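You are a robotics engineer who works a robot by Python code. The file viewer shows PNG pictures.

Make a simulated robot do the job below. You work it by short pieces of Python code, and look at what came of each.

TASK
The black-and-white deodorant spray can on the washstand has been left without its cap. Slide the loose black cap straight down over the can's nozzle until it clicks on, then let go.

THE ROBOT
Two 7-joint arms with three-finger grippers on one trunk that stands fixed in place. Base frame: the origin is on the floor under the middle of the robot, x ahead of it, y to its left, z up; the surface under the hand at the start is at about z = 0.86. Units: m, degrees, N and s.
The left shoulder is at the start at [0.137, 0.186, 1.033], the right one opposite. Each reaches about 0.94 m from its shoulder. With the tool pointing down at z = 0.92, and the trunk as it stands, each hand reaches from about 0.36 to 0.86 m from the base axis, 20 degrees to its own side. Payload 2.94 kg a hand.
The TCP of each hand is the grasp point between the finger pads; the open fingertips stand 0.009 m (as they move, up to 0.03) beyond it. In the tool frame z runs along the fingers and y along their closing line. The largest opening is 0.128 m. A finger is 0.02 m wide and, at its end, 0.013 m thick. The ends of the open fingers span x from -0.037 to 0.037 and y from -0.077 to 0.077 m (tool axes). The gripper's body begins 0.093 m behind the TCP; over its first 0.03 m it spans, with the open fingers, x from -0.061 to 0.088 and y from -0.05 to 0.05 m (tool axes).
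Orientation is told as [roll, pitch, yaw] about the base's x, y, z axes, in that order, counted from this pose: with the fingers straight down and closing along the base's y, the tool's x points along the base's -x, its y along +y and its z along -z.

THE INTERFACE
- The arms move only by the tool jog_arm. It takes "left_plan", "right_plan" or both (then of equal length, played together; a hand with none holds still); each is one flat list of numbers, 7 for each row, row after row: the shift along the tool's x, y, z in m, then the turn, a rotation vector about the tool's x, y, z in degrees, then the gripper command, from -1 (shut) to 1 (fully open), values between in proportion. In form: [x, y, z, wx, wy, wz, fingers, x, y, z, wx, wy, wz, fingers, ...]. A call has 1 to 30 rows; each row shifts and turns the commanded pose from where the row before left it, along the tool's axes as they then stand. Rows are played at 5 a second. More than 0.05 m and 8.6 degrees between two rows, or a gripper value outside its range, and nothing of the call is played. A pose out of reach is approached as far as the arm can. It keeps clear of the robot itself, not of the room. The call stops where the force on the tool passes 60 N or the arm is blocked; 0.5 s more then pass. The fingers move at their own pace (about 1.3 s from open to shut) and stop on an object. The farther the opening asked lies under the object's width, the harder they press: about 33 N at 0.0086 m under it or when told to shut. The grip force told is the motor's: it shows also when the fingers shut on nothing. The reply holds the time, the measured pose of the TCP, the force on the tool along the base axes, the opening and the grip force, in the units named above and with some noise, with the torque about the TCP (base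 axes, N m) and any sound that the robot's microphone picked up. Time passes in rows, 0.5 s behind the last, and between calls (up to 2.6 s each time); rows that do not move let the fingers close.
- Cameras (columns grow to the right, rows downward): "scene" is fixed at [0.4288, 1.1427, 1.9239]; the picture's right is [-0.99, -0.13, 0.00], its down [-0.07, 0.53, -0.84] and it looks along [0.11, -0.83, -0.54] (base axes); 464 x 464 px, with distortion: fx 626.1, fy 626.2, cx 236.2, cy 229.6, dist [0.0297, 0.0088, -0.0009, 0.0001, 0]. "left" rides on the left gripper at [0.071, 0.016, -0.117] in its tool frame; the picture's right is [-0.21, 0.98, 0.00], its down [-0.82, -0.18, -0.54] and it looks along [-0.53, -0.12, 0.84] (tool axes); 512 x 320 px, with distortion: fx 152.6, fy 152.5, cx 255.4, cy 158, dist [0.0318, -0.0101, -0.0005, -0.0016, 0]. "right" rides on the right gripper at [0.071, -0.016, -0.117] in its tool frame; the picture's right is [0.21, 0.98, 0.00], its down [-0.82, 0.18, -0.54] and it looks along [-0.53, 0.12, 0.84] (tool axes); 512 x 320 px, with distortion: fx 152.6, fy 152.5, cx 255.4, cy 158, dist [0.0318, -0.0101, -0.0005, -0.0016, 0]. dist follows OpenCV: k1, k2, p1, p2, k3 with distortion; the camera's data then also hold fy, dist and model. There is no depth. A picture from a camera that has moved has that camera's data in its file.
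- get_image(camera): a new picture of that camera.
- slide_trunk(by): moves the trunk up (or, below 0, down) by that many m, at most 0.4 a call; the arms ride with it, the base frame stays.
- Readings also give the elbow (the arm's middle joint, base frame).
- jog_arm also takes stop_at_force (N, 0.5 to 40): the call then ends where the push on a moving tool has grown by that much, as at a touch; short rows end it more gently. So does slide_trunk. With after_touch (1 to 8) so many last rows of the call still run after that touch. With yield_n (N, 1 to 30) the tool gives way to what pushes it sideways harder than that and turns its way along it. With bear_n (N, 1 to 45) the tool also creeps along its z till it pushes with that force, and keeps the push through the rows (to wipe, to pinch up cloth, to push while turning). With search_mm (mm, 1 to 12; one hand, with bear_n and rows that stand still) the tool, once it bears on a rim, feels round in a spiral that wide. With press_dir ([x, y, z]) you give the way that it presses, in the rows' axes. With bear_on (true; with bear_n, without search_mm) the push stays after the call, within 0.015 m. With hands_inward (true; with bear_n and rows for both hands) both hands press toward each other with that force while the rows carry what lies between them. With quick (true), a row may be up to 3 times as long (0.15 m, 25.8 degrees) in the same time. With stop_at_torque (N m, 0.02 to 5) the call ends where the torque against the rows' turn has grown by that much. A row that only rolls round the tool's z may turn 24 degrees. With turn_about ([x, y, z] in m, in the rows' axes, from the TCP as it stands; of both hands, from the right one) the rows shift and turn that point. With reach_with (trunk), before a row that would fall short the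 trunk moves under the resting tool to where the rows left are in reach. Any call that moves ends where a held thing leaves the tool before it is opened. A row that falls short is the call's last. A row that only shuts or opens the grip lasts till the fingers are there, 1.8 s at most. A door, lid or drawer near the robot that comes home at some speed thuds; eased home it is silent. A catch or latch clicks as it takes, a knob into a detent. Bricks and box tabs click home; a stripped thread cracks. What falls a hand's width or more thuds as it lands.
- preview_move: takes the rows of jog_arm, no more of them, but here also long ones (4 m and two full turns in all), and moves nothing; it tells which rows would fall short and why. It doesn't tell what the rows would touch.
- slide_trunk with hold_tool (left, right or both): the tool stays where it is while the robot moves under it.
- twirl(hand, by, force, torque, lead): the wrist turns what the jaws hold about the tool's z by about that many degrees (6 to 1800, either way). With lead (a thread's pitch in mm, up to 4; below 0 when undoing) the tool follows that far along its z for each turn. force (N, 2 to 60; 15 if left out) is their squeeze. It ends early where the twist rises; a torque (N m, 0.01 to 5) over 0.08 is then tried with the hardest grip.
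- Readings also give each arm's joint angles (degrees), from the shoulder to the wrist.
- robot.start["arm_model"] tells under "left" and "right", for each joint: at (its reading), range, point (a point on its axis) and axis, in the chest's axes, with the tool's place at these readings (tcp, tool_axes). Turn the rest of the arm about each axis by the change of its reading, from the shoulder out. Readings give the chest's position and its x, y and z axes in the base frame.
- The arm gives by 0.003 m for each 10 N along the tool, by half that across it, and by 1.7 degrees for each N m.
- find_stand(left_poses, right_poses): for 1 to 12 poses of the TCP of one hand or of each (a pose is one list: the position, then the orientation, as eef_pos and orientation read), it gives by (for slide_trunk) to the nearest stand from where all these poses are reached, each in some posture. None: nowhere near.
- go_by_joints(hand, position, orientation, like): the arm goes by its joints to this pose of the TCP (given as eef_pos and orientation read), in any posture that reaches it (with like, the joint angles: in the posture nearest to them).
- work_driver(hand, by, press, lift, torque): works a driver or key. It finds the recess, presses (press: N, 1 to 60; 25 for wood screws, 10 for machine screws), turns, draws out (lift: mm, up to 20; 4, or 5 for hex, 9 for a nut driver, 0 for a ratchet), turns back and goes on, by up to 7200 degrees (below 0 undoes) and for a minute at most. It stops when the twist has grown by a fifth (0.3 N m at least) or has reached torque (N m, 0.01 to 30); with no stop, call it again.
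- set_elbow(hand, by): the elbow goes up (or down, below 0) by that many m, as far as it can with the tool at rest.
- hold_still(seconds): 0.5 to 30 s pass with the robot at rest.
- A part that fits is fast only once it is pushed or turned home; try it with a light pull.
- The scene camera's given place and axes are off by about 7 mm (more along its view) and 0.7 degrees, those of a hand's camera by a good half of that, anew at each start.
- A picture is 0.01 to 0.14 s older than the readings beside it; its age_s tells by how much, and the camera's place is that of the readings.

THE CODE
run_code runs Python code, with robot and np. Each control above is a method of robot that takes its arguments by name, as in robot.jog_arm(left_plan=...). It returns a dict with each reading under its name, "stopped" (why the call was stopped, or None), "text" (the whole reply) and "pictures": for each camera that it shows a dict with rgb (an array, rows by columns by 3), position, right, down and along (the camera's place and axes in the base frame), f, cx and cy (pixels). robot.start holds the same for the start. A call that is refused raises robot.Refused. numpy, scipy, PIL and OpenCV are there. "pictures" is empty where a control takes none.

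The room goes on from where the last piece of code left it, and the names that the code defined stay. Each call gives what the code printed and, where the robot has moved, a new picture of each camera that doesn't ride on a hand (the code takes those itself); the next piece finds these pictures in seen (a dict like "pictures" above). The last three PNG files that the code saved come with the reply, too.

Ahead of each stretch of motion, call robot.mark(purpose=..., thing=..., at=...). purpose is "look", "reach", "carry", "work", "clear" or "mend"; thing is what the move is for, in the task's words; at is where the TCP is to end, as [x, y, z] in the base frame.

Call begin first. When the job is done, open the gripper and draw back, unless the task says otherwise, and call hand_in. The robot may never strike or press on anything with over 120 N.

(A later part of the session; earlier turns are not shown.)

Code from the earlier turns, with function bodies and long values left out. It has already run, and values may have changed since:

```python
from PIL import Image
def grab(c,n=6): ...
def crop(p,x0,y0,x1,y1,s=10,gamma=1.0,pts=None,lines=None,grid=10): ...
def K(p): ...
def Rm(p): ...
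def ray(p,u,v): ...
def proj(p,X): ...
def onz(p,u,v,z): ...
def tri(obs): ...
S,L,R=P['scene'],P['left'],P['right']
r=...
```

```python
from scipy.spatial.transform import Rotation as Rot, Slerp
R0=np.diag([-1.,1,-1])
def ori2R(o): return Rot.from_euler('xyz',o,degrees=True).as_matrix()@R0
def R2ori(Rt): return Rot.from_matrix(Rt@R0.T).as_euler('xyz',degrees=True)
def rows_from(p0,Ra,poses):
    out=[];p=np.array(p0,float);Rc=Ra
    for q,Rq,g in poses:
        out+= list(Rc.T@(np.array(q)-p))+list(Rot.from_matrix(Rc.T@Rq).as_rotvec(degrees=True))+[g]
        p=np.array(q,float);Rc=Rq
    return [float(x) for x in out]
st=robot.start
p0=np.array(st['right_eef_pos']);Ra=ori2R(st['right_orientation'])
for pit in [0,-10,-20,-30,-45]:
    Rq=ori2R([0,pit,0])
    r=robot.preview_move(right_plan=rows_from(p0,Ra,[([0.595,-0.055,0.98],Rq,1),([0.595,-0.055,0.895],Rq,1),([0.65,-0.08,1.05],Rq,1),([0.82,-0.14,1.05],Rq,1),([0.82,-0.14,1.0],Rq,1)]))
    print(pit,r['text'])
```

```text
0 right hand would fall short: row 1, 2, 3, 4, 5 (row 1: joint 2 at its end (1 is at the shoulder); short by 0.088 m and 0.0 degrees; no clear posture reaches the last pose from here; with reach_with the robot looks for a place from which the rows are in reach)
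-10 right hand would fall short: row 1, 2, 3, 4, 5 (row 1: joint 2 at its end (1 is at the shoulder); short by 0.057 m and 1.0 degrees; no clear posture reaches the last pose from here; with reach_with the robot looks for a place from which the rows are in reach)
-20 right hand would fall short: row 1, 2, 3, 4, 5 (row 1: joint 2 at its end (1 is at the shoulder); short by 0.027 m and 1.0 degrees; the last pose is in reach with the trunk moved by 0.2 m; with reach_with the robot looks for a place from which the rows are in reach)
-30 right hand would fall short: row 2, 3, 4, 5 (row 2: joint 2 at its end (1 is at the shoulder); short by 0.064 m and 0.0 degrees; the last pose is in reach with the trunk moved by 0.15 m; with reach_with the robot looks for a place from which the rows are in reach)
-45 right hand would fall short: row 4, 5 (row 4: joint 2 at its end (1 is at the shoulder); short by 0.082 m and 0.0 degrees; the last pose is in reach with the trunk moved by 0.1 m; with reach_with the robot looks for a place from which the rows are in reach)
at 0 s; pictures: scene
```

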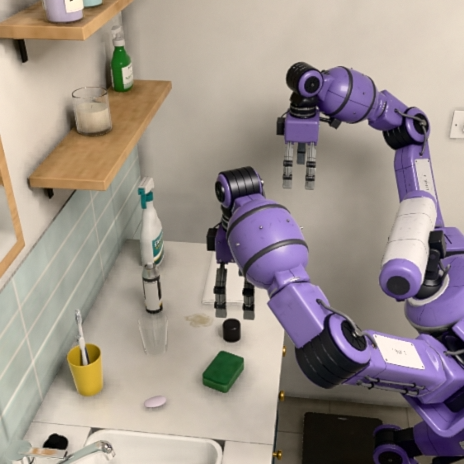

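```python
from scipy.optimize import least_squares
AM=st['arm_model']
C0=np.array(st['chest position']);CA=np.array(st['chest axes']).T  # columns = axes
def fk(h,q,C=C0,A=CA):
    m=AM[h];Rr=np.eye(3);t=np.zeros(3);pts=[];axs=[]
    for i in range(7):
        a=np.array(m['axis'][i]);a=a/np.linalg.norm(a);p=np.array(m['point'][i])
        pts.append(C+A@(Rr@p+t));axs.append(A@Rr@a)
        Ri=Rot.from_rotvec(a*np.radians(q[i]-m['at'][i])).as_matrix()
        t=t+Rr@(p-Ri@p);Rr=Rr@Ri
    return C+A@(Rr@np.array(m['tcp'])+t),A@Rr@np.array(m['tool_axes']).T,np.array(pts),np.array(axs)
for h in ['left','right']:
    f=fk(h,AM[h]['at']);print(f[0],R2ori(f[1]));print(f[2])
def ik(h,p,Rt,q0,C=C0,A=CA,w=1e-5,marg=0):
    rg=np.array(AM[h]['range'],float)
    q0=np.clip(q0,rg[:,0]+marg+.01,rg[:,1]-marg-.01)
    def res(q):
        f=fk(h,q,C,A);return np.r_[f[0]-p,0.2*Rot.from_matrix(f[1]@Rt.T).as_rotvec(),w*(q-q0)]
    s=least_squares(res,q0,bounds=(rg[:,0]+marg,rg[:,1]-marg),x_scale=50,max_nfev=60)
    return s.x,np.linalg.norm(s.fun[:6])
rng=np.random.default_rng(0)
import time
t0=time.time()
for h in ['right','left']:
  rg=np.array(AM[h]['range'],float)
  for pos,pit in [([0.595,-0.055,0.895],0),([0.82,-0.14,1.05],0),([0.82,-0.14,1.0],0),([0.82,-0.14,1.05],-15)]:
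    sols=[ik(h,np.array(pos),ori2R([0,pit,0]),rng.uniform(rg[:,0],rg[:,1])) for i in range(8)]
    sols.sort(key=lambda s:s[1])
    print(h,pos,pit)
    for q,e in sols[:4]: print('  ',q.round(0),round(e,4),fk(h,q)[2][3].round(2))
print(time.time()-t0)
```

```text
[0.5531 0.1432 1.1528] [-0.0342 -0.0367  0.0476]
[[0.1068 0.1259 1.0059]
 [0.1366 0.1864 1.0338]
 [0.2034 0.2523 1.0897]
 [0.3735 0.3812 1.2324]
 [0.4434 0.3187 1.2935]
 [0.5529 0.1433 1.3908]
 [0.5529 0.1433 1.3358]]
[ 0.4532 -0.2815  1.2155] [ 0.0282 -0.0447 -0.0291]
[[ 0.1068 -0.1253  1.0059]
 [ 0.1207 -0.1968  1.0009]
 [ 0.1341 -0.2664  1.084 ]
 [ 0.1894 -0.412   1.2881]
 [ 0.2742 -0.3852  1.3562]
 [ 0.4531 -0.2816  1.4535]
 [ 0.4531 -0.2816  1.3985]]
right [0.595, -0.055, 0.895] 0
   [ 118.   57.  -53.  102.  -86.  109. -108.] 0.0 [ 0.47 -0.35  1.02]
   [ 148.   64.  -96.  103.  -69.   83. -113.] 0.0 [ 0.44 -0.35  1.16]
   [ 170.  -23.  130.   99. -109.  -87.  -35.] 0.0124 [0.32 0.11 1.15]
   [ 170.  -23.  130.   99. -109.  -87.  -35.] 0.0124 [0.32 0.11 1.15]
right [0.82, -0.14, 1.05] 0
   [ 149.   33.  -87.   10.  -81.  107. -171.] 0.0178 [ 0.48 -0.16  1.16]
   [ 150.   33.  -98.   10.  -71.  106. -171.] 0.0178 [ 0.48 -0.16  1.16]
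   [ 147.   33.  -62.   10.   75. -109.    9.] 0.0179 [ 0.48 -0.16  1.16]
   [ 149.   28.   26.    2.  164.  108. -172.] 0.024 [ 0.47 -0.17  1.18]
right [0.82, -0.14, 1.0] 0
   [ 143.   32.  -53.   10. -114.  108. -171.] 0.007 [ 0.49 -0.16  1.14]
   [ 143.   24.   57.   10.  -47. -109.   -0.] 0.007 [ 0.49 -0.16  1.14]
   [ 143.   32.  -56.   10.   69. -108.    9.] 0.007 [ 0.49 -0.16  1.14]
   [147.  18.  97.  21.  91. 106. 172.] 0.0092 [ 0.48 -0.13  1.13]
right [0.82, -0.14, 1.05] -15
   [ 149.    6.   86.   46.  -81. -102.  -20.] 0.0 [ 0.46 -0.06  1.14]
   [157.   8. 110.  46.  77.  92. 161.] 0.0 [ 0.45 -0.06  1.18]
   [ 149.   30.   -5.    2. -164.  102.  172.] 0.0454 [ 0.47 -0.17  1.19]
   [-31. 147.  90.  72.  99. -73.  37.] 0.081 [ 0.38 -0.38  1.16]
left [0.595, -0.055, 0.895] 0
   [ 130.   45.  -67.   93.   97. -101.   78.] 0.0 [0.5  0.26 1.07]
   [ 123.   42.  -57.   93.   90. -109.   79.] 0.0 [0.5  0.25 1.03]
   [141.  48. -83.  93. 106. -90.  76.] 0.0 [0.48 0.26 1.13]
   [ 144.   48.  -87.   93.  -72.   87. -105.] 0.0 [0.48 0.26 1.14]
left [0.82, -0.14, 1.05] 0
   [ 154.   13. -100.   10.  118.  -94.   30.] 0.0623 [0.45 0.04 1.15]
   [151.  13. -70.  10.  88. -96.  31.] 0.0623 [0.45 0.04 1.15]
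   [ 153.   13.  -86.   10.  -76.   95. -149.] 0.0624 [0.45 0.04 1.15]
   [ 154.   13. -108.   10.  -54.   93. -150.] 0.0624 [0.45 0.04 1.15]
left [0.82, -0.14, 1.0] 0
   [148.  12. -79.  10.  97. -94.  31.] 0.0524 [0.46 0.04 1.13]
   [147.  12. -67.  10.  84. -95.  31.] 0.0524 [0.46 0.03 1.13]
   [147.  11. -61.  10.  78. -96.  31.] 0.0524 [0.46 0.03 1.13]
   [ 149.   12.  -87.   10.  -76.   93. -149.] 0.0525 [0.46 0.04 1.13]
left [0.82, -0.14, 1.05] -15
   [152.   2.  69.  10. -58. -93.  22.] 0.0263 [0.44 0.03 1.15]
   [151.   2.  61.  10. -50. -94.  22.] 0.0263 [0.44 0.03 1.15]
   [150.   3.  40.  10. -30. -95.  24.] 0.0263 [0.44 0.03 1.15]
   [ 153.   12. -147.    2.  -13.   88.  172.] 0.1152 [0.46 0.05 1.13]
4.416373252868652
at 0 s; pictures: none, as the robot has not moved
```

```python
pl=np.array(st['left_eef_pos']);Rl=ori2R(st['left_orientation'])
for pit,yaw in [(-25,-25),(-30,-25),(-35,-25),(-40,-25),(-30,-10),(-30,-40),(-50,-25)]:
    Rq=ori2R([0,pit,yaw]);z=Rq[:,2]
    cap=np.array([0.595,-0.052,0.887])-0.02*z; can=np.array([0.82,-0.137,1.045])-0.02*z
    poses=[(cap+[0,0,.07],Rq,1),(cap,Rq,1),(cap+[0.05,-0.02,.15],Rq,1),(can,Rq,1),(can-[0,0,.05],Rq,1)]
    r=robot.preview_move(left_plan=rows_from(pl,Rl,poses))
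    print(pit,yaw,r['text'])
    print('  stand',robot.find_stand(left_poses=[list(map(float,p))+[0,pit,yaw] for p,_,_ in poses])['by'])
    q=np.array(AM['left']['at'])
    for p,_,_ in poses:
        q,e=ik('left',p,Rq,q);print('   ',q.round(0),round(e,4))
```

```text
-25 -25 left hand would fall short: row 4, 5 (row 4: the arm would meet the robot's body; short by 0.044 m and 0.0 degrees; the last pose is in reach with the trunk moved by -0.1 m; with reach_with the robot looks for a place from which the rows are in reach)
  stand None
    [ 149.   60.  -82.  113.  -87.   78. -117.] 0.0
    [ 143.   59.  -86.  118.  -95.   74. -112.] 0.0
    [ 153.   54.  -79.   95.  -82.   85. -128.] 0.0
    [ 152.   23.  -81.   31.  -83.   84. -164.] 0.0
    [ 148.   28.  -82.   43.  -85.   80. -157.] 0.0
-30 -25 left hand would fall short: row 4 (row 4: the arm would meet the robot's body; short by 0.011 m and 0.0 degrees; the last pose is in reach with the trunk moved by 0.1 m; with reach_with the robot looks for a place from which the rows are in reach)
  stand 0.1
    [ 148.   62.  -81.  118.  -92.   76. -113.] 0.0
    [ 142.   61.  -85.  122. -102.   72. -108.] 0.0
    [ 152.   56.  -78.  100.  -87.   82. -125.] 0.0
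    [ 150.   30.  -79.   46.  -87.   79. -155.] 0.0
    [ 146.   33.  -81.   54.  -89.   75. -151.] 0.0
-35 -25 every row is in reach
  stand 0.1
    [ 147.   63.  -80.  122.  -99.   75. -109.] 0.0
    [ 140.   62.  -84.  126. -109.   72. -104.] 0.0
    [ 150.   58.  -76.  105.  -92.   80. -121.] 0.0
    [ 148.   35.  -78.   56.  -92.   75. -149.] 0.0
    [ 144.   37.  -79.   62.  -95.   71. -145.] 0.0
-40 -25 every row is in reach
  stand 0.1
    [ 145.   64.  -79.  127. -105.   74. -105.] 0.0
    [ 138.   63.  -83.  130. -116.   72. -100.] 0.0
    [ 149.   60.  -75.  110.  -98.   78. -118.] 0.0
    [ 146.   39.  -77.   64.  -97.   71. -144.] 0.0
    [ 143.   40.  -78.   70. -101.   67. -140.] 0.0
-30 -10 left hand would fall short: row 4, 5 (row 4: the arm would meet the robot's body; short by 0.023 m and 0.0 degrees; the last pose is in reach with the trunk moved by 0.05 m; with reach_with the robot looks for a place from which the rows are in reach)
  stand 0.1
    [151.  57. -83. 117. -94.  83. -96.] 0.0
    [ 145.   55.  -87.  121. -102.   79.  -91.] 0.0
    [ 154.   52.  -80.   99.  -89.   87. -109.] 0.0
    [ 152.   26.  -82.   43.  -91.   82. -140.] 0.0
    [ 148.   29.  -84.   51.  -93.   78. -135.] 0.0
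-30 -40 left hand would fall short: row 4, 5 (row 4: the arm would meet the robot's body; short by 0.044 m and 0.0 degrees; the last pose is in reach with the trunk moved by 0.05 m; with reach_with the robot looks for a place from which the rows are in reach)
  stand 0.1
    [ 145.   65.  -80.  117.  -88.   70. -132.] 0.0
    [ 139.   65.  -83.  121.  -97.   65. -128.] 0.0
    [ 149.   59.  -76.  100.  -82.   77. -143.] 0.0
    [ 145.   32.  -68.   45.  -90.   81. -172.] 0.003
    [ 141.   33.  -69.   51.  -91.   77. -170.] 0.0
-50 -25 every row is in reach
  stand 0.0
    [ 140.   66.  -78.  134. -120.   75.  -97.] 0.0
    [ 133.   64.  -82.  137. -132.   75.  -92.] 0.0
    [ 144.   62.  -73.  119. -110.   75. -110.] 0.0
    [ 143.   44.  -75.   77. -109.   64. -133.] 0.0
    [ 139.   44.  -77.   81. -114.   62. -129.] 0.0
at 0 s; pictures: scene
```

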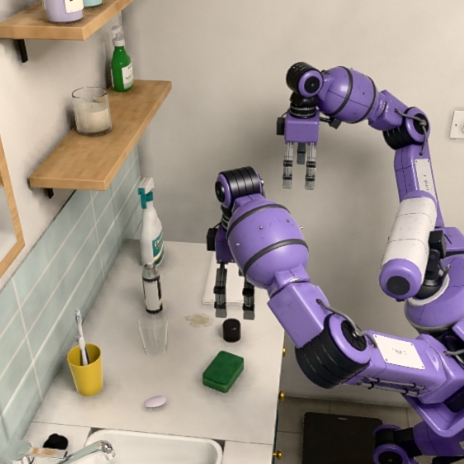

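```python
def tips(op,zt):
    h=op/2
    return np.array([[-.01,-h,zt],[.01,-h,zt],[-.037,h,zt],[-.017,h,zt],[.017,h,zt],[.037,h,zt]])
for h,p,fn in [('left',L,'a.png'),('right',R,'b.png')]:
    T=np.array(st[h+'_eef_pos'])+tips(st[h+'_opening'],.009)@ori2R(st[h+'_orientation']).T
    uv=proj(p,T);print(uv)
    crop(p,140,70,400,230,7,gamma=0.6,lines=[uv[0:2],uv[2:4],uv[4:6]]).save(fn)
for h in ['left','right']:
    T=np.array(st[h+'_eef_pos'])+np.array([[-.027,.077,.009],[.027,.077,.009],[0,-.064,.009]])@ori2R(st[h+'_orientation']).T
    print(proj(S,T))
```

```text
[[197.054  170.7353]
 [188.3432 154.612 ]
 [323.4614 170.0365]
 [323.903  153.8342]
 [324.9358 120.1312]
 [325.7786  95.3628]]
[[186.7903 145.8702]
 [186.1599 125.9071]
 [304.3403 187.7658]
 [311.5439 174.2223]
 [326.3243 146.6113]
 [336.9979 126.7951]]
[[220.7965 309.5036]
 [248.6138 311.8907]
 [243.5498 267.7575]]
[[287.7399 180.203 ]
 [310.1453 181.5586]
 [301.414  155.4059]]
at 0 s; pictures: a.png, b.png
```

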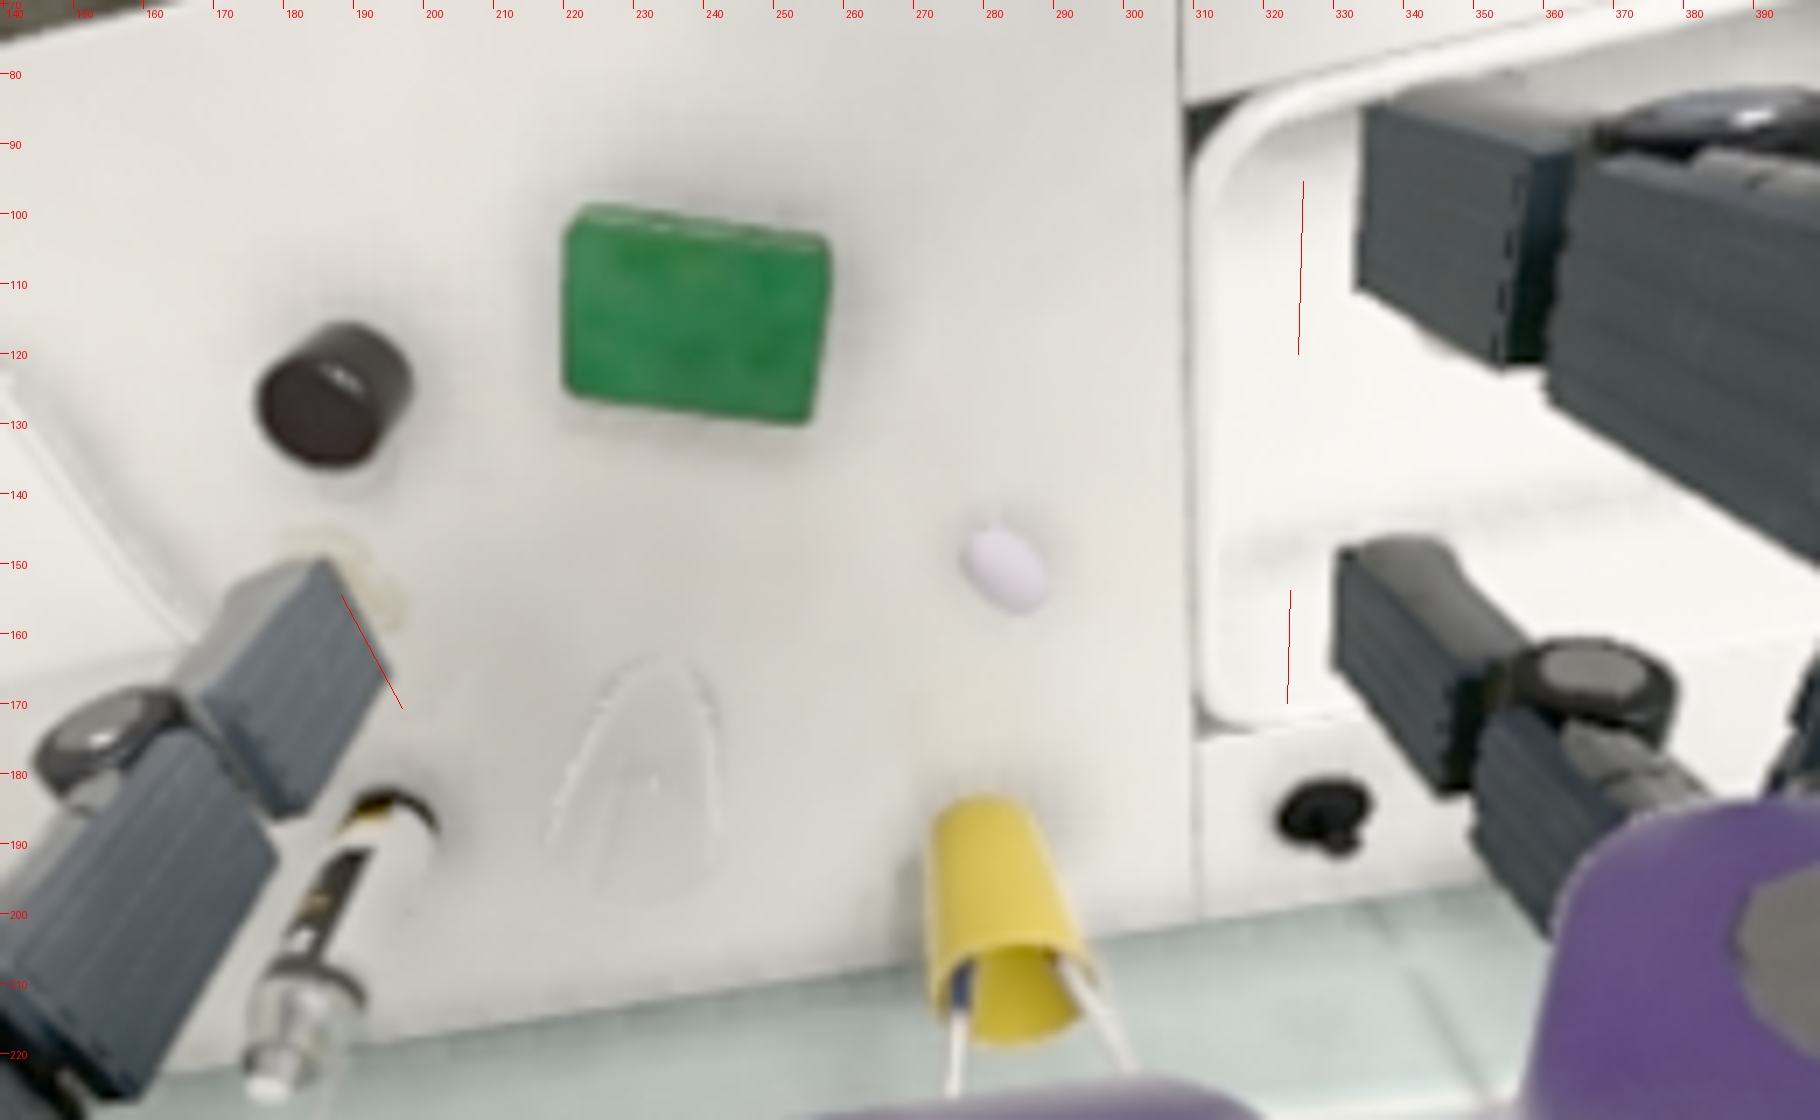

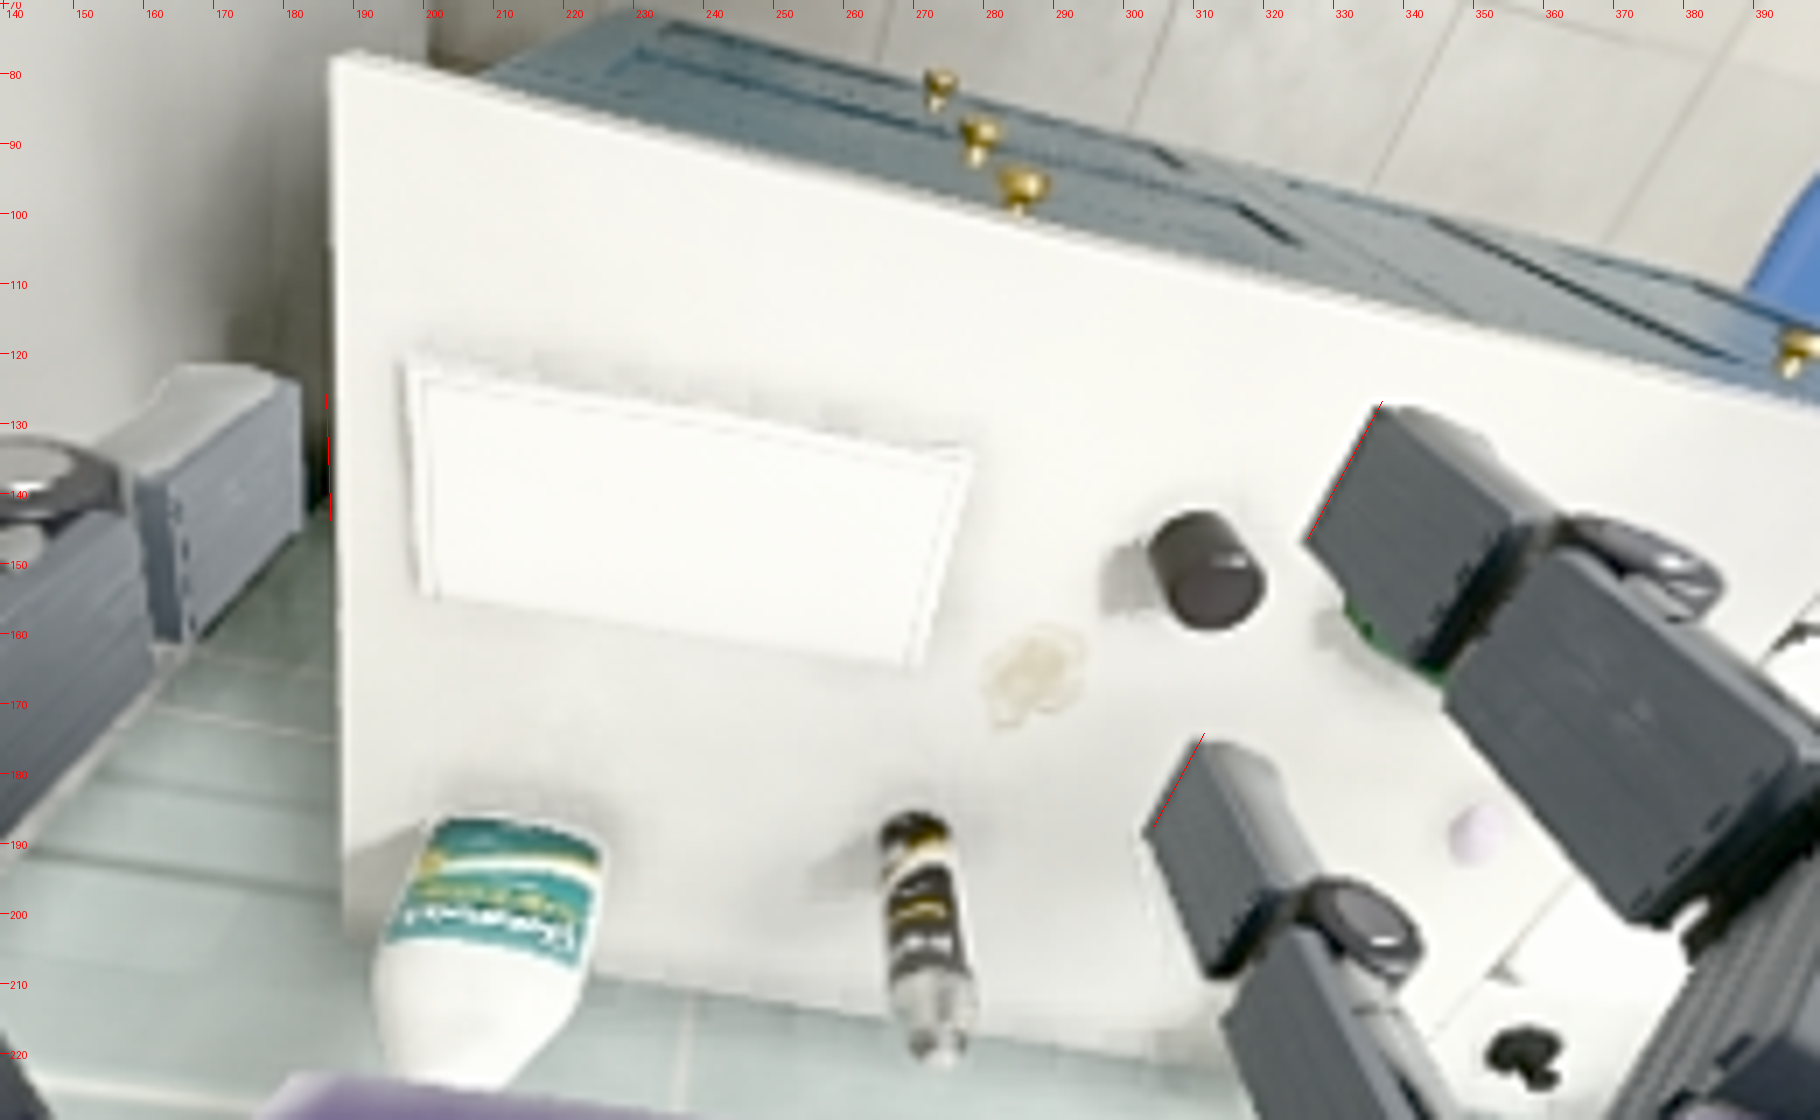

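```python
# views: name -> (cam id, picture); corrections are in each camera's own frame
V={'S0':('scene',S),'L0':('left',L),'R0':('right',R)}
CI={'scene':0,'left':1,'right':2}
def corr(p,c):
    q=dict(p);M=Rm(p);U,_,Vt=np.linalg.svd(M);M=U@Vt
    q['position']=p['position']+M.T@c[:3];M2=Rot.from_rotvec(c[3:]).as_matrix().T@M
    q['right'],q['down'],q['along']=M2;return q
HE={}
for h,p in [('left',L),('right',R)]:
    Rt=ori2R(st[h+'_orientation']);print(Rt.T@(p['position']-st[h+'_eef_pos']),Rm(p)@Rt)
known=[]
for h,v,uv in [('left','L0',[(195.6,165.7),(186.1,148.7),(329.8,164.6),(330.4,147.8),(332.9,110.8),(334.2,84.5)]),('right','R0',[(182.7,145),(182.5,124.2),(302.7,188.5),(310.2,175),(325.6,146.8),(336.3,127.4)])]:
    T=np.array(st[h+'_eef_pos'])+tips(.128,.009)@ori2R(st[h+'_orientation']).T
    known+=[(v,X,u,1.0) for X,u in zip(T,uv)]
for h,uv in [('left',[(220.6,317),(248.3,319.3)]),('right',[(286.5,188),(309.2,189.2),(300.2,163.6)])]:
    T=np.array(st[h+'_eef_pos'])+np.array([[-.027,.077,.009],[.027,.077,.009],[0,-.064,.009]])@ori2R(st[h+'_orientation']).T
    known+=[('S0',X,u,0.7) for X,u in zip(T,uv)]
LM={'corner':{'L0':(16.5,108.8),'R0':(186.8,78.8)},
'seamF':{'S0':(272,443.7),'L0':(307.5,32.3),'R0':(417,133.7)},
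'sinkF':{'S0':(224.9,439.7),'L0':(308.6,84.5),'R0':(395.2,158.5)},
'sinkB':{'S0':(90.3,427),'L0':(310.3,175),'R0':(351.7,208.7)},
'seamB':{'S0':(32,421),'L0':(310.7,200.3)},
'stain':{'S0':(200,319.5),'R0':(287,165.3)},
'soap':{'S0':(155,400.8),'L0':(283.2,150.8),'R0':(350.7,188.5)},
'cap':{'S0':(231.2,329.8),'L0':(187.1,126),'R0':(311.8,151)},
'noz':{'S0':(148.8,263.5),'L0':(177.6,224.8),'R0':(273.8,220.6)},
'base':{'S0':(153.7,307.5),'L0':(195,188),'R0':(270,189.3)},
'k1':{'S0':(283.5,350.5),'R0':(285.8,96)},'k2':{'S0':(281.3,395),'R0':(279.6,88.6)},'k3':{'S0':(279,454),'R0':(397.5,119)}}
flat=['corner','seamF','sinkF','sinkB','seamB','stain']
def BA():
    names=list(LM)
    X0=np.array([tri([(V[v][1],*uv) for v,uv in LM[n].items()])[0] for n in names])
    def res(x,show=False):
        c=x[:18].reshape(3,6);zt=x[18];X=x[19:].reshape(-1,3)
        W={v:corr(p,c[CI[k]]) for v,(k,p) in V.items()};r=[]
        r+=list(c[0,:3]/.008)+list(c[0,3:]/.012)+list(c[1:,:3].ravel()/.004)+list(c[1:,3:].ravel()/.007)+[(zt-.86)/.004]
        for v,Xk,u,s in known:
            e=proj(W[v],Xk)[0]-u;r+=list(e/s)
            if show:print(v,e.round(1),end=' ')
        for n,Xi in zip(names,X):
            if show:print('\n',n,Xi,end=' ')
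            for v,u in LM[n].items():
                e=proj(W[v],Xi)[0]-u;r+=list(e/.5)
                if show:print(v,e.round(1),end=' ')
            if n in flat:r.append((Xi[2]-zt)/.0005)
        return np.array(r)
    s=least_squares(res,np.r_[np.zeros(18),.86,X0.ravel()],loss='soft_l1',f_scale=1.5,x_scale=.01)
    res(s.x,True);print('\n',s.x[:18].reshape(3,6),s.x[18]);return s.x[:18].reshape(3,6),s.x[18],dict(zip(names,s.x[19:].reshape(-1,3)))
CC,ZT,XL=BA()
```

```text
[ 0.0718  0.0158 -0.1171] [[-0.2139  0.9769  0.0003]
 [-0.8212 -0.1796 -0.5416]
 [-0.529  -0.116   0.8407]]
[ 0.0703 -0.0161 -0.1181] [[ 0.2126  0.9772 -0.0012]
 [-0.8217  0.1781 -0.5413]
 [-0.5288  0.1161  0.8408]]
L0 [0.  0.3] L0 [ 0.2 -0.1] L0 [-0.6  0.6] L0 [-0.2  0. ] L0 [-0.3  0.2] L0 [ 0.3 -1. ] R0 [0.4 0.3] R0 [-0.2  0.6] R0 [ 0.2 -0. ] R0 [ 0.  -0.2] R0 [-0.3  0. ] R0 [-0.  -0.7] S0 [-0.3  0.2] S0 [-0.   0.1] S0 [0.1 0.1] S0 [-0.2  0. ] S0 [-0.1 -0.1] 
 corner [ 0.4722 -0.467   0.857 ] L0 [-0.2  0.2] R0 [0.2 0. ] 
 seamF [0.4715 0.2697 0.8573] S0 [-0.1  0.3] L0 [-0.1  0.1] R0 [-0.1 -0.4] 
 sinkF [0.5702 0.2704 0.8571] S0 [-0.3 -0.1] L0 [-0.1  0.1] R0 [ 0.5 -0.6] 
 sinkB [0.8592 0.271  0.857 ] S0 [ 0.2 -0.1] L0 [0.3 0.2] R0 [-0.1  0.2] 
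 seamB [0.9894 0.2698 0.8571] S0 [ 0.1 -0. ] L0 [0.2 0.4] 
 stain [ 0.6892 -0.1043  0.8572] S0 [0.1 0.4] R0 [-0.3  0.1] 
 soap [0.7379 0.1895 0.8639] S0 [0. 0.] L0 [-0.   0.1] R0 [ 0.1 -0.1] 
 cap [ 0.5991 -0.0499  0.8791] S0 [ 0.1 -0.1] L0 [ 0.2 -0. ] R0 [-0.1  0.1] 
 noz [ 0.8213 -0.1327  1.0079] S0 [ 0.  -0.6] L0 [ 0.4 -0.3] R0 [-0.1 -0. ] 
 base [ 0.8206 -0.134   0.8631] S0 [-0.1 -0.2] L0 [-0. -1.] R0 [-0.1  0.5] 
 k1 [ 0.4713 -0.159   0.7249] S0 [-0.3 -0.1] R0 [ 0.1 -0.4] 
 k2 [ 0.4721 -0.159   0.5533] S0 [-0.2 -0. ] R0 [ 0.1 -0.2] 
 k3 [0.4559 0.2406 0.7928] S0 [0.6 0.1] R0 [-0.2  1.4] 
 [[ 0.0036  0.0098  0.0017  0.0198 -0.0012  0.0088]
 [-0.0028  0.0044  0.0081 -0.0066  0.0054 -0.0006]
 [ 0.0016 -0.0002  0.0027 -0.0012  0.0034 -0.0054]] 0.8571358909886431
at 0 s; pictures: none, as the robot has not moved
```

```python
from scipy.ndimage import map_coordinates
from scipy.spatial import ConvexHull
W={v:corr(p,CC[CI[k]]) for v,(k,p) in V.items()}
ang=np.linspace(0,2*np.pi,73)
def circ(c,r,ax=np.array([0,0,1.])):
    e1=np.cross([0,1,0],ax);e1/=np.linalg.norm(e1);e2=np.cross(ax,e1)
    return np.array(c)+r*(np.outer(np.cos(ang),e1)+np.outer(np.sin(ang),e2))
def cappts(b,r,H,fil,ax=np.array([0,0,1.]),rt=None):
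    rt=r if rt is None else rt
    pr=[(0,r)]+[(H-fil+fil*np.sin(a),rt-fil+fil*np.cos(a)) for a in np.linspace(0,np.pi/2,5)]
    return np.vstack([circ(np.array(b)+ax*h,rr,ax) for h,rr in pr])
def hull(p,X):
    uv=proj(p,X);h=ConvexHull(uv);return uv[np.r_[h.vertices,h.vertices[0]]],h.equations
def edges(p,poly,n=60,w=2.5,minc=50):
    g=p['rgb'].mean(2);d=np.r_[0,np.cumsum(np.linalg.norm(np.diff(poly,axis=0),axis=1))]
    f=lambda s:np.c_[np.interp(s%d[-1],d,poly[:,0]),np.interp(s%d[-1],d,poly[:,1])]
    s=np.linspace(0,d[-1],n,endpoint=False);pt=f(s);t=f(s+.5)-f(s-.5);t/=np.linalg.norm(t,axis=1)[:,None];nr=np.c_[t[:,1],-t[:,0]]
    out=[];ts=np.linspace(-w,w,51)
    for a,b in zip(pt,nr):
        q=a+np.outer(ts,b);v=map_coordinates(g,[q[:,1],q[:,0]],order=1)
        lo,hi=v[:4].mean(),v[-4:].mean()
        if hi-lo<minc: continue
        m=(lo+hi)/2;i=np.argmax(v>m)
        if i==0: continue
        out.append(a+b*(ts[i-1]+(m-v[i-1])/(v[i]-v[i-1])*(ts[1]-ts[0])))
    return np.array(out)
x=np.array([.599,-.05,.857,.0223,.044,.003])
for it in range(3):
    E={v:edges(W[v],hull(W[v],cappts(x[:3],*x[3:]))[0]) for v in W}
    def res(x):
        r=[]
        for v in W:
            eq=hull(W[v],cappts(x[:3],*x[3:]))[1];r+=list((E[v]@eq[:,:2].T+eq[:,2]).max(1))
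        return np.array(r)
    s=least_squares(res,x,x_scale=.001,diff_step=1e-5);x=s.x;print(x,np.std(s.fun))
capx=x
prof=[(0,.022),(.108,.022),(.135,.013),(.14,.013),(.151,.007)]
ims=[]
for v,bx in [('S0',(130,255,175,320)),('L0',(165,172,210,237)),('R0',(250,172,295,237))]:
    ims.append(crop(W[v],*bx,12,lines=[proj(W[v],circ([.821,-.133,ZT+h],r)) for h,r in prof]))
Image.fromarray(np.hstack([np.array(i) for i in ims])).save('a.png')
for z in [1.3,1.32,1.34,1.36]:
    print(z,[onz(W['S0'],*uv,z) for uv in [(29,177),(103.5,180.5),(171,80.5)]])
print('glass',tri([(W['S0'],152.5,319),(W['L0'],230,190)]))
print('sponge',[onz(W['L0'],*uv,.885) for uv in [(220,102),(220,126),(255,130),(258,105)]])
```

```text
[ 0.5997 -0.0495  0.8574  0.0218  0.0412  0.0001] 0.1789956191166318
[ 0.5998 -0.0495  0.8574  0.0217  0.0417  0.0007] 0.1857628549550043
[ 0.5998 -0.0495  0.8574  0.0217  0.0417  0.0007] 0.18637632095817228
1.3 [array([ 1.034 , -0.0131,  1.3   ]), array([ 0.8676, -0.0156,  1.3   ]), array([ 0.8673, -0.6914,  1.3   ])]
1.32 [array([1.0141, 0.0246, 1.32  ]), array([0.8532, 0.0222, 1.32  ]), array([ 0.8529, -0.6316,  1.32  ])]
1.34 [array([0.9943, 0.0623, 1.34  ]), array([0.8388, 0.06  , 1.34  ]), array([ 0.8385, -0.5718,  1.34  ])]
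1.36 [array([0.9745, 0.1001, 1.36  ]), array([0.8244, 0.0978, 1.36  ]), array([ 0.8241, -0.512 ,  1.36  ])]
glass (array([0.7778, 0.0211, 0.9541]), [array([0.12, 0.21]), array([-0.07,  0.21])])
sponge [array([0.5581, 0.0557, 0.885 ]), array([0.6149, 0.0355, 0.885 ]), array([0.6448, 0.122 , 0.885 ]), array([0.5836, 0.1427, 0.885 ])]
at 0 s; pictures: a.png
```

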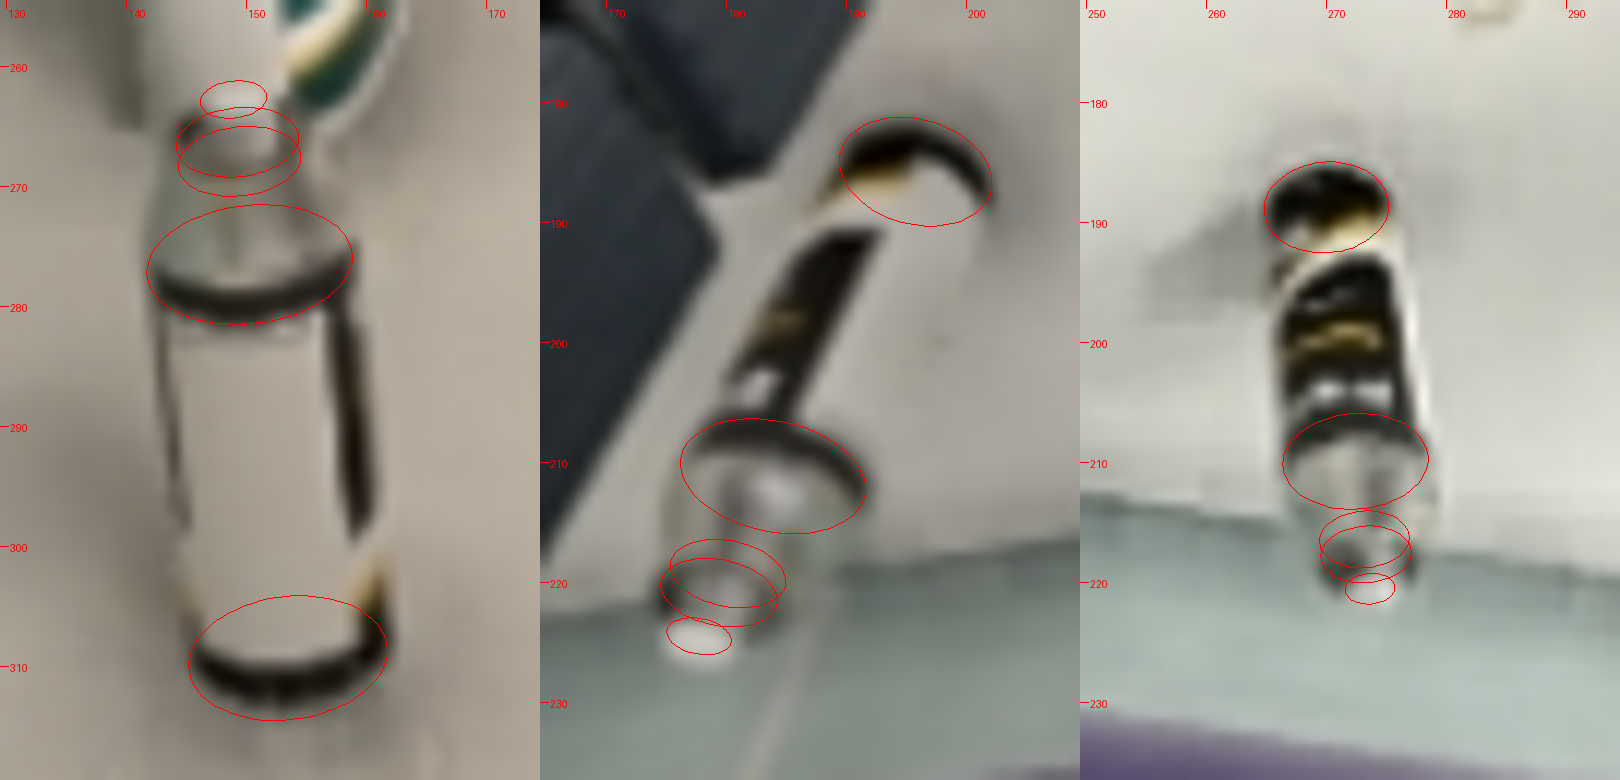

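```python
for pit in [-28,-30,-32,-34]:
  for yaw in [-15,-20,-25]:
    Rq=ori2R([0,pit,yaw]);z=Rq[:,2];hh=.003+.037*np.sin(np.radians(-pit))+.005
    cap=np.array([0.6,-0.0495,0.857+hh])-0.022*z; can=np.array([0.821,-0.133,1.009+.012+hh])-0.022*z
    poses=[(cap+[0,0,.07],Rq,1),(cap,Rq,1),(cap+[0.05,-0.02,.15],Rq,1),(can,Rq,1),(can-[0,0,.05],Rq,1)]
    r=robot.preview_move(left_plan=rows_from(pl,Rl,poses))
    q=np.array(AM['left']['at'])
    for p,_,_ in poses[:4]: q,e=ik('left',p,Rq,q)
    print(pit,yaw,q.round(0),r['text'][:200])
```

```text
-28 -15 [ 152.   26.  -81.   40.  -88.   83. -148.] left hand would fall short: row 4, 5 (row 4: the arm would meet the robot's body; short by 0.018 m and 0.0 degrees; the last pose is in reach with the trunk moved by 0.05 m; with reach_with the robot 
-28 -20 [ 151.   28.  -81.   41.  -87.   82. -153.] left hand would fall short: row 4, 5 (row 4: the arm would meet the robot's body; short by 0.018 m and 0.0 degrees; the last pose is in reach with the trunk moved by 0.05 m; with reach_with the robot 
-28 -25 [ 151.   29.  -80.   41.  -86.   81. -158.] left hand would fall short: row 4, 5 (row 4: the arm would meet the robot's body; short by 0.02 m and 0.0 degrees; the last pose is in reach with the trunk moved by 0.05 m; with reach_with the robot l
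-30 -15 [ 151.   29.  -81.   45.  -90.   81. -145.] left hand would fall short: row 4 (row 4: the arm would meet the robot's body; short by 0.011 m and 0.0 degrees; the last pose is in reach with the trunk moved by 0.1 m; with reach_with the robot look
-30 -20 [ 151.   30.  -80.   46.  -89.   80. -150.] left hand would fall short: row 4, 5 (row 4: the arm would meet the robot's body; short by 0.02 m and 0.0 degrees; the last pose is in reach with the trunk moved by 0.05 m; with reach_with the robot l
-30 -25 [ 150.   31.  -79.   46.  -87.   79. -156.] left hand would fall short: row 4, 5 (row 4: the arm would meet the robot's body; short by 0.021 m and 0.0 degrees; the last pose is in reach with the trunk moved by 0.05 m; with reach_with the robot 
-32 -15 [ 151.   30.  -81.   49.  -92.   80. -142.] every row is in reach
-32 -20 [ 150.   32.  -80.   50.  -91.   79. -148.] every row is in reach
-32 -25 [ 150.   33.  -79.   50.  -89.   78. -153.] left hand would fall short: row 4 (row 4: the arm would meet the robot's body; short by 0.008 m and 0.0 degrees; the last pose is in reach with the trunk moved by 0.05 m; with reach_with the robot loo
-34 -15 [ 150.   32.  -80.   53.  -94.   78. -140.] every row is in reach
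-34 -20 [ 150.   33.  -79.   54.  -93.   77. -145.] every row is in reach
-34 -25 [ 149.   35.  -78.   54.  -91.   76. -151.] every row is in reach
at 0 s; pictures: scene
```

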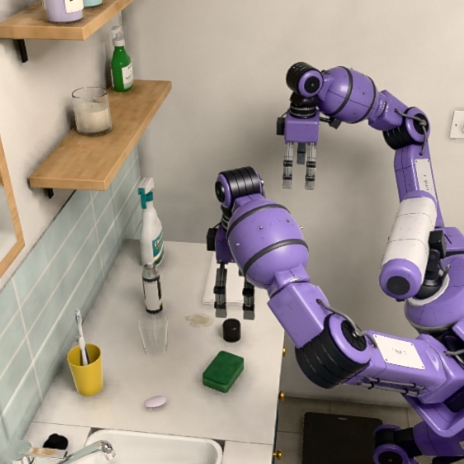

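```python
cur={'p':pl.copy(),'R':Rl.copy(),'g':1.0}
def g_of(op): return op/0.128*2-1
def show(r):
    for k in ['stopped','clock','left_eef_pos','left_orientation','left_ft_force','left_torque','left_opening','left_grasp_force','left_joint angles','chest position','right_eef_pos']: print(k,r.get(k))
def ease(n): 
    s=np.arange(1,n+1)/n;return s*s*(3-2*s)
def play(poses,**kw):
    r=robot.jog_arm(left_plan=rows_from(cur['p'],cur['R'],poses),**kw)
    cur['p'],cur['R'],cur['g']=np.array(poses[-1][0],float),poses[-1][1],poses[-1][2]
    if r['stopped']: cur['p']=np.array(r['left_eef_pos']);cur['R']=ori2R(r['left_orientation'])
    print(r['text']);return r
def line(p,Rq,g,n):
    sl=Slerp([0,1],Rot.from_matrix([cur['R'],Rq]))
    return [(cur['p']+(np.array(p)-cur['p'])*s,sl(min(s,1)).as_matrix(),cur['g']+(g-cur['g'])*s) for s in ease(n)]
RG=ori2R([0,-34,-20])
pre=np.array([0.556,-0.035,0.956])
poses=line(pre,RG,g_of(0.066),12)
print(robot.preview_move(left_plan=rows_from(cur['p'],cur['R'],poses))['text'])
robot.mark(purpose='reach',thing='loose black cap',at=[float(v) for v in pre])
r=play(poses)
P1={c:grab(c) for c in ['scene','left','right']};r1=r
crop(P1['left'],100,40,420,260,5,gamma=.7).save('a.png')
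crop(P1['scene'],190,250,310,370,8,gamma=.7).save('b.png')
crop(P1['right'],260,70,380,190,8,gamma=.7).save('c.png')
```

```text
every row is in reach
clock: 1.4
left_eef_pos: [0.5543, 0.1116, 1.1183]
left_orientation: [-0.7, -6.2, -3.2]
left_ft_force: [-0.6, -0.3, 0.0]
left_torque: [0.0, -0.03, -0.05]
left_opening: 0.1046
left_grasp_force: 0.1
left_joint angles: [161.5, 71.9, -80.9, 96.8, -61.1, 106.8, -119.2]
left_elbow: [0.3753, 0.3861, 1.223]
right_eef_pos: [0.4537, -0.2814, 1.2149]
right_orientation: [0.0, -0.1, 0.1]
right_ft_force: [0.3, -0.3, -0.2]
right_torque: [0.01, -0.02, 0.02]
right_opening: 0.1281
right_grasp_force: 0.1
right_joint angles: [40.1, 143.4, 30.4, 82.5, 141.8, -115.2, 30.1]
right_elbow: [0.1885, -0.4126, 1.2863]
left joints allow a turn about the tool's z of: [10.0, -290.0]
trunk travel left (down, up): [-0.217, 0.33]
chest position: [0.0911, 0.0004, 1.0185]
chest axes: [[0.7803, 0.0, -0.6254], [0.0, 1.0, -0.0001], [0.6254, 0.0, 0.7803]]
stops so far: 1
stopped in row 5 (left hand): the arm was blocked (arm near the robot's body); the commanded pose is now the measured one
at 1 s; pictures: scene, a.png, b.png, c.png
```

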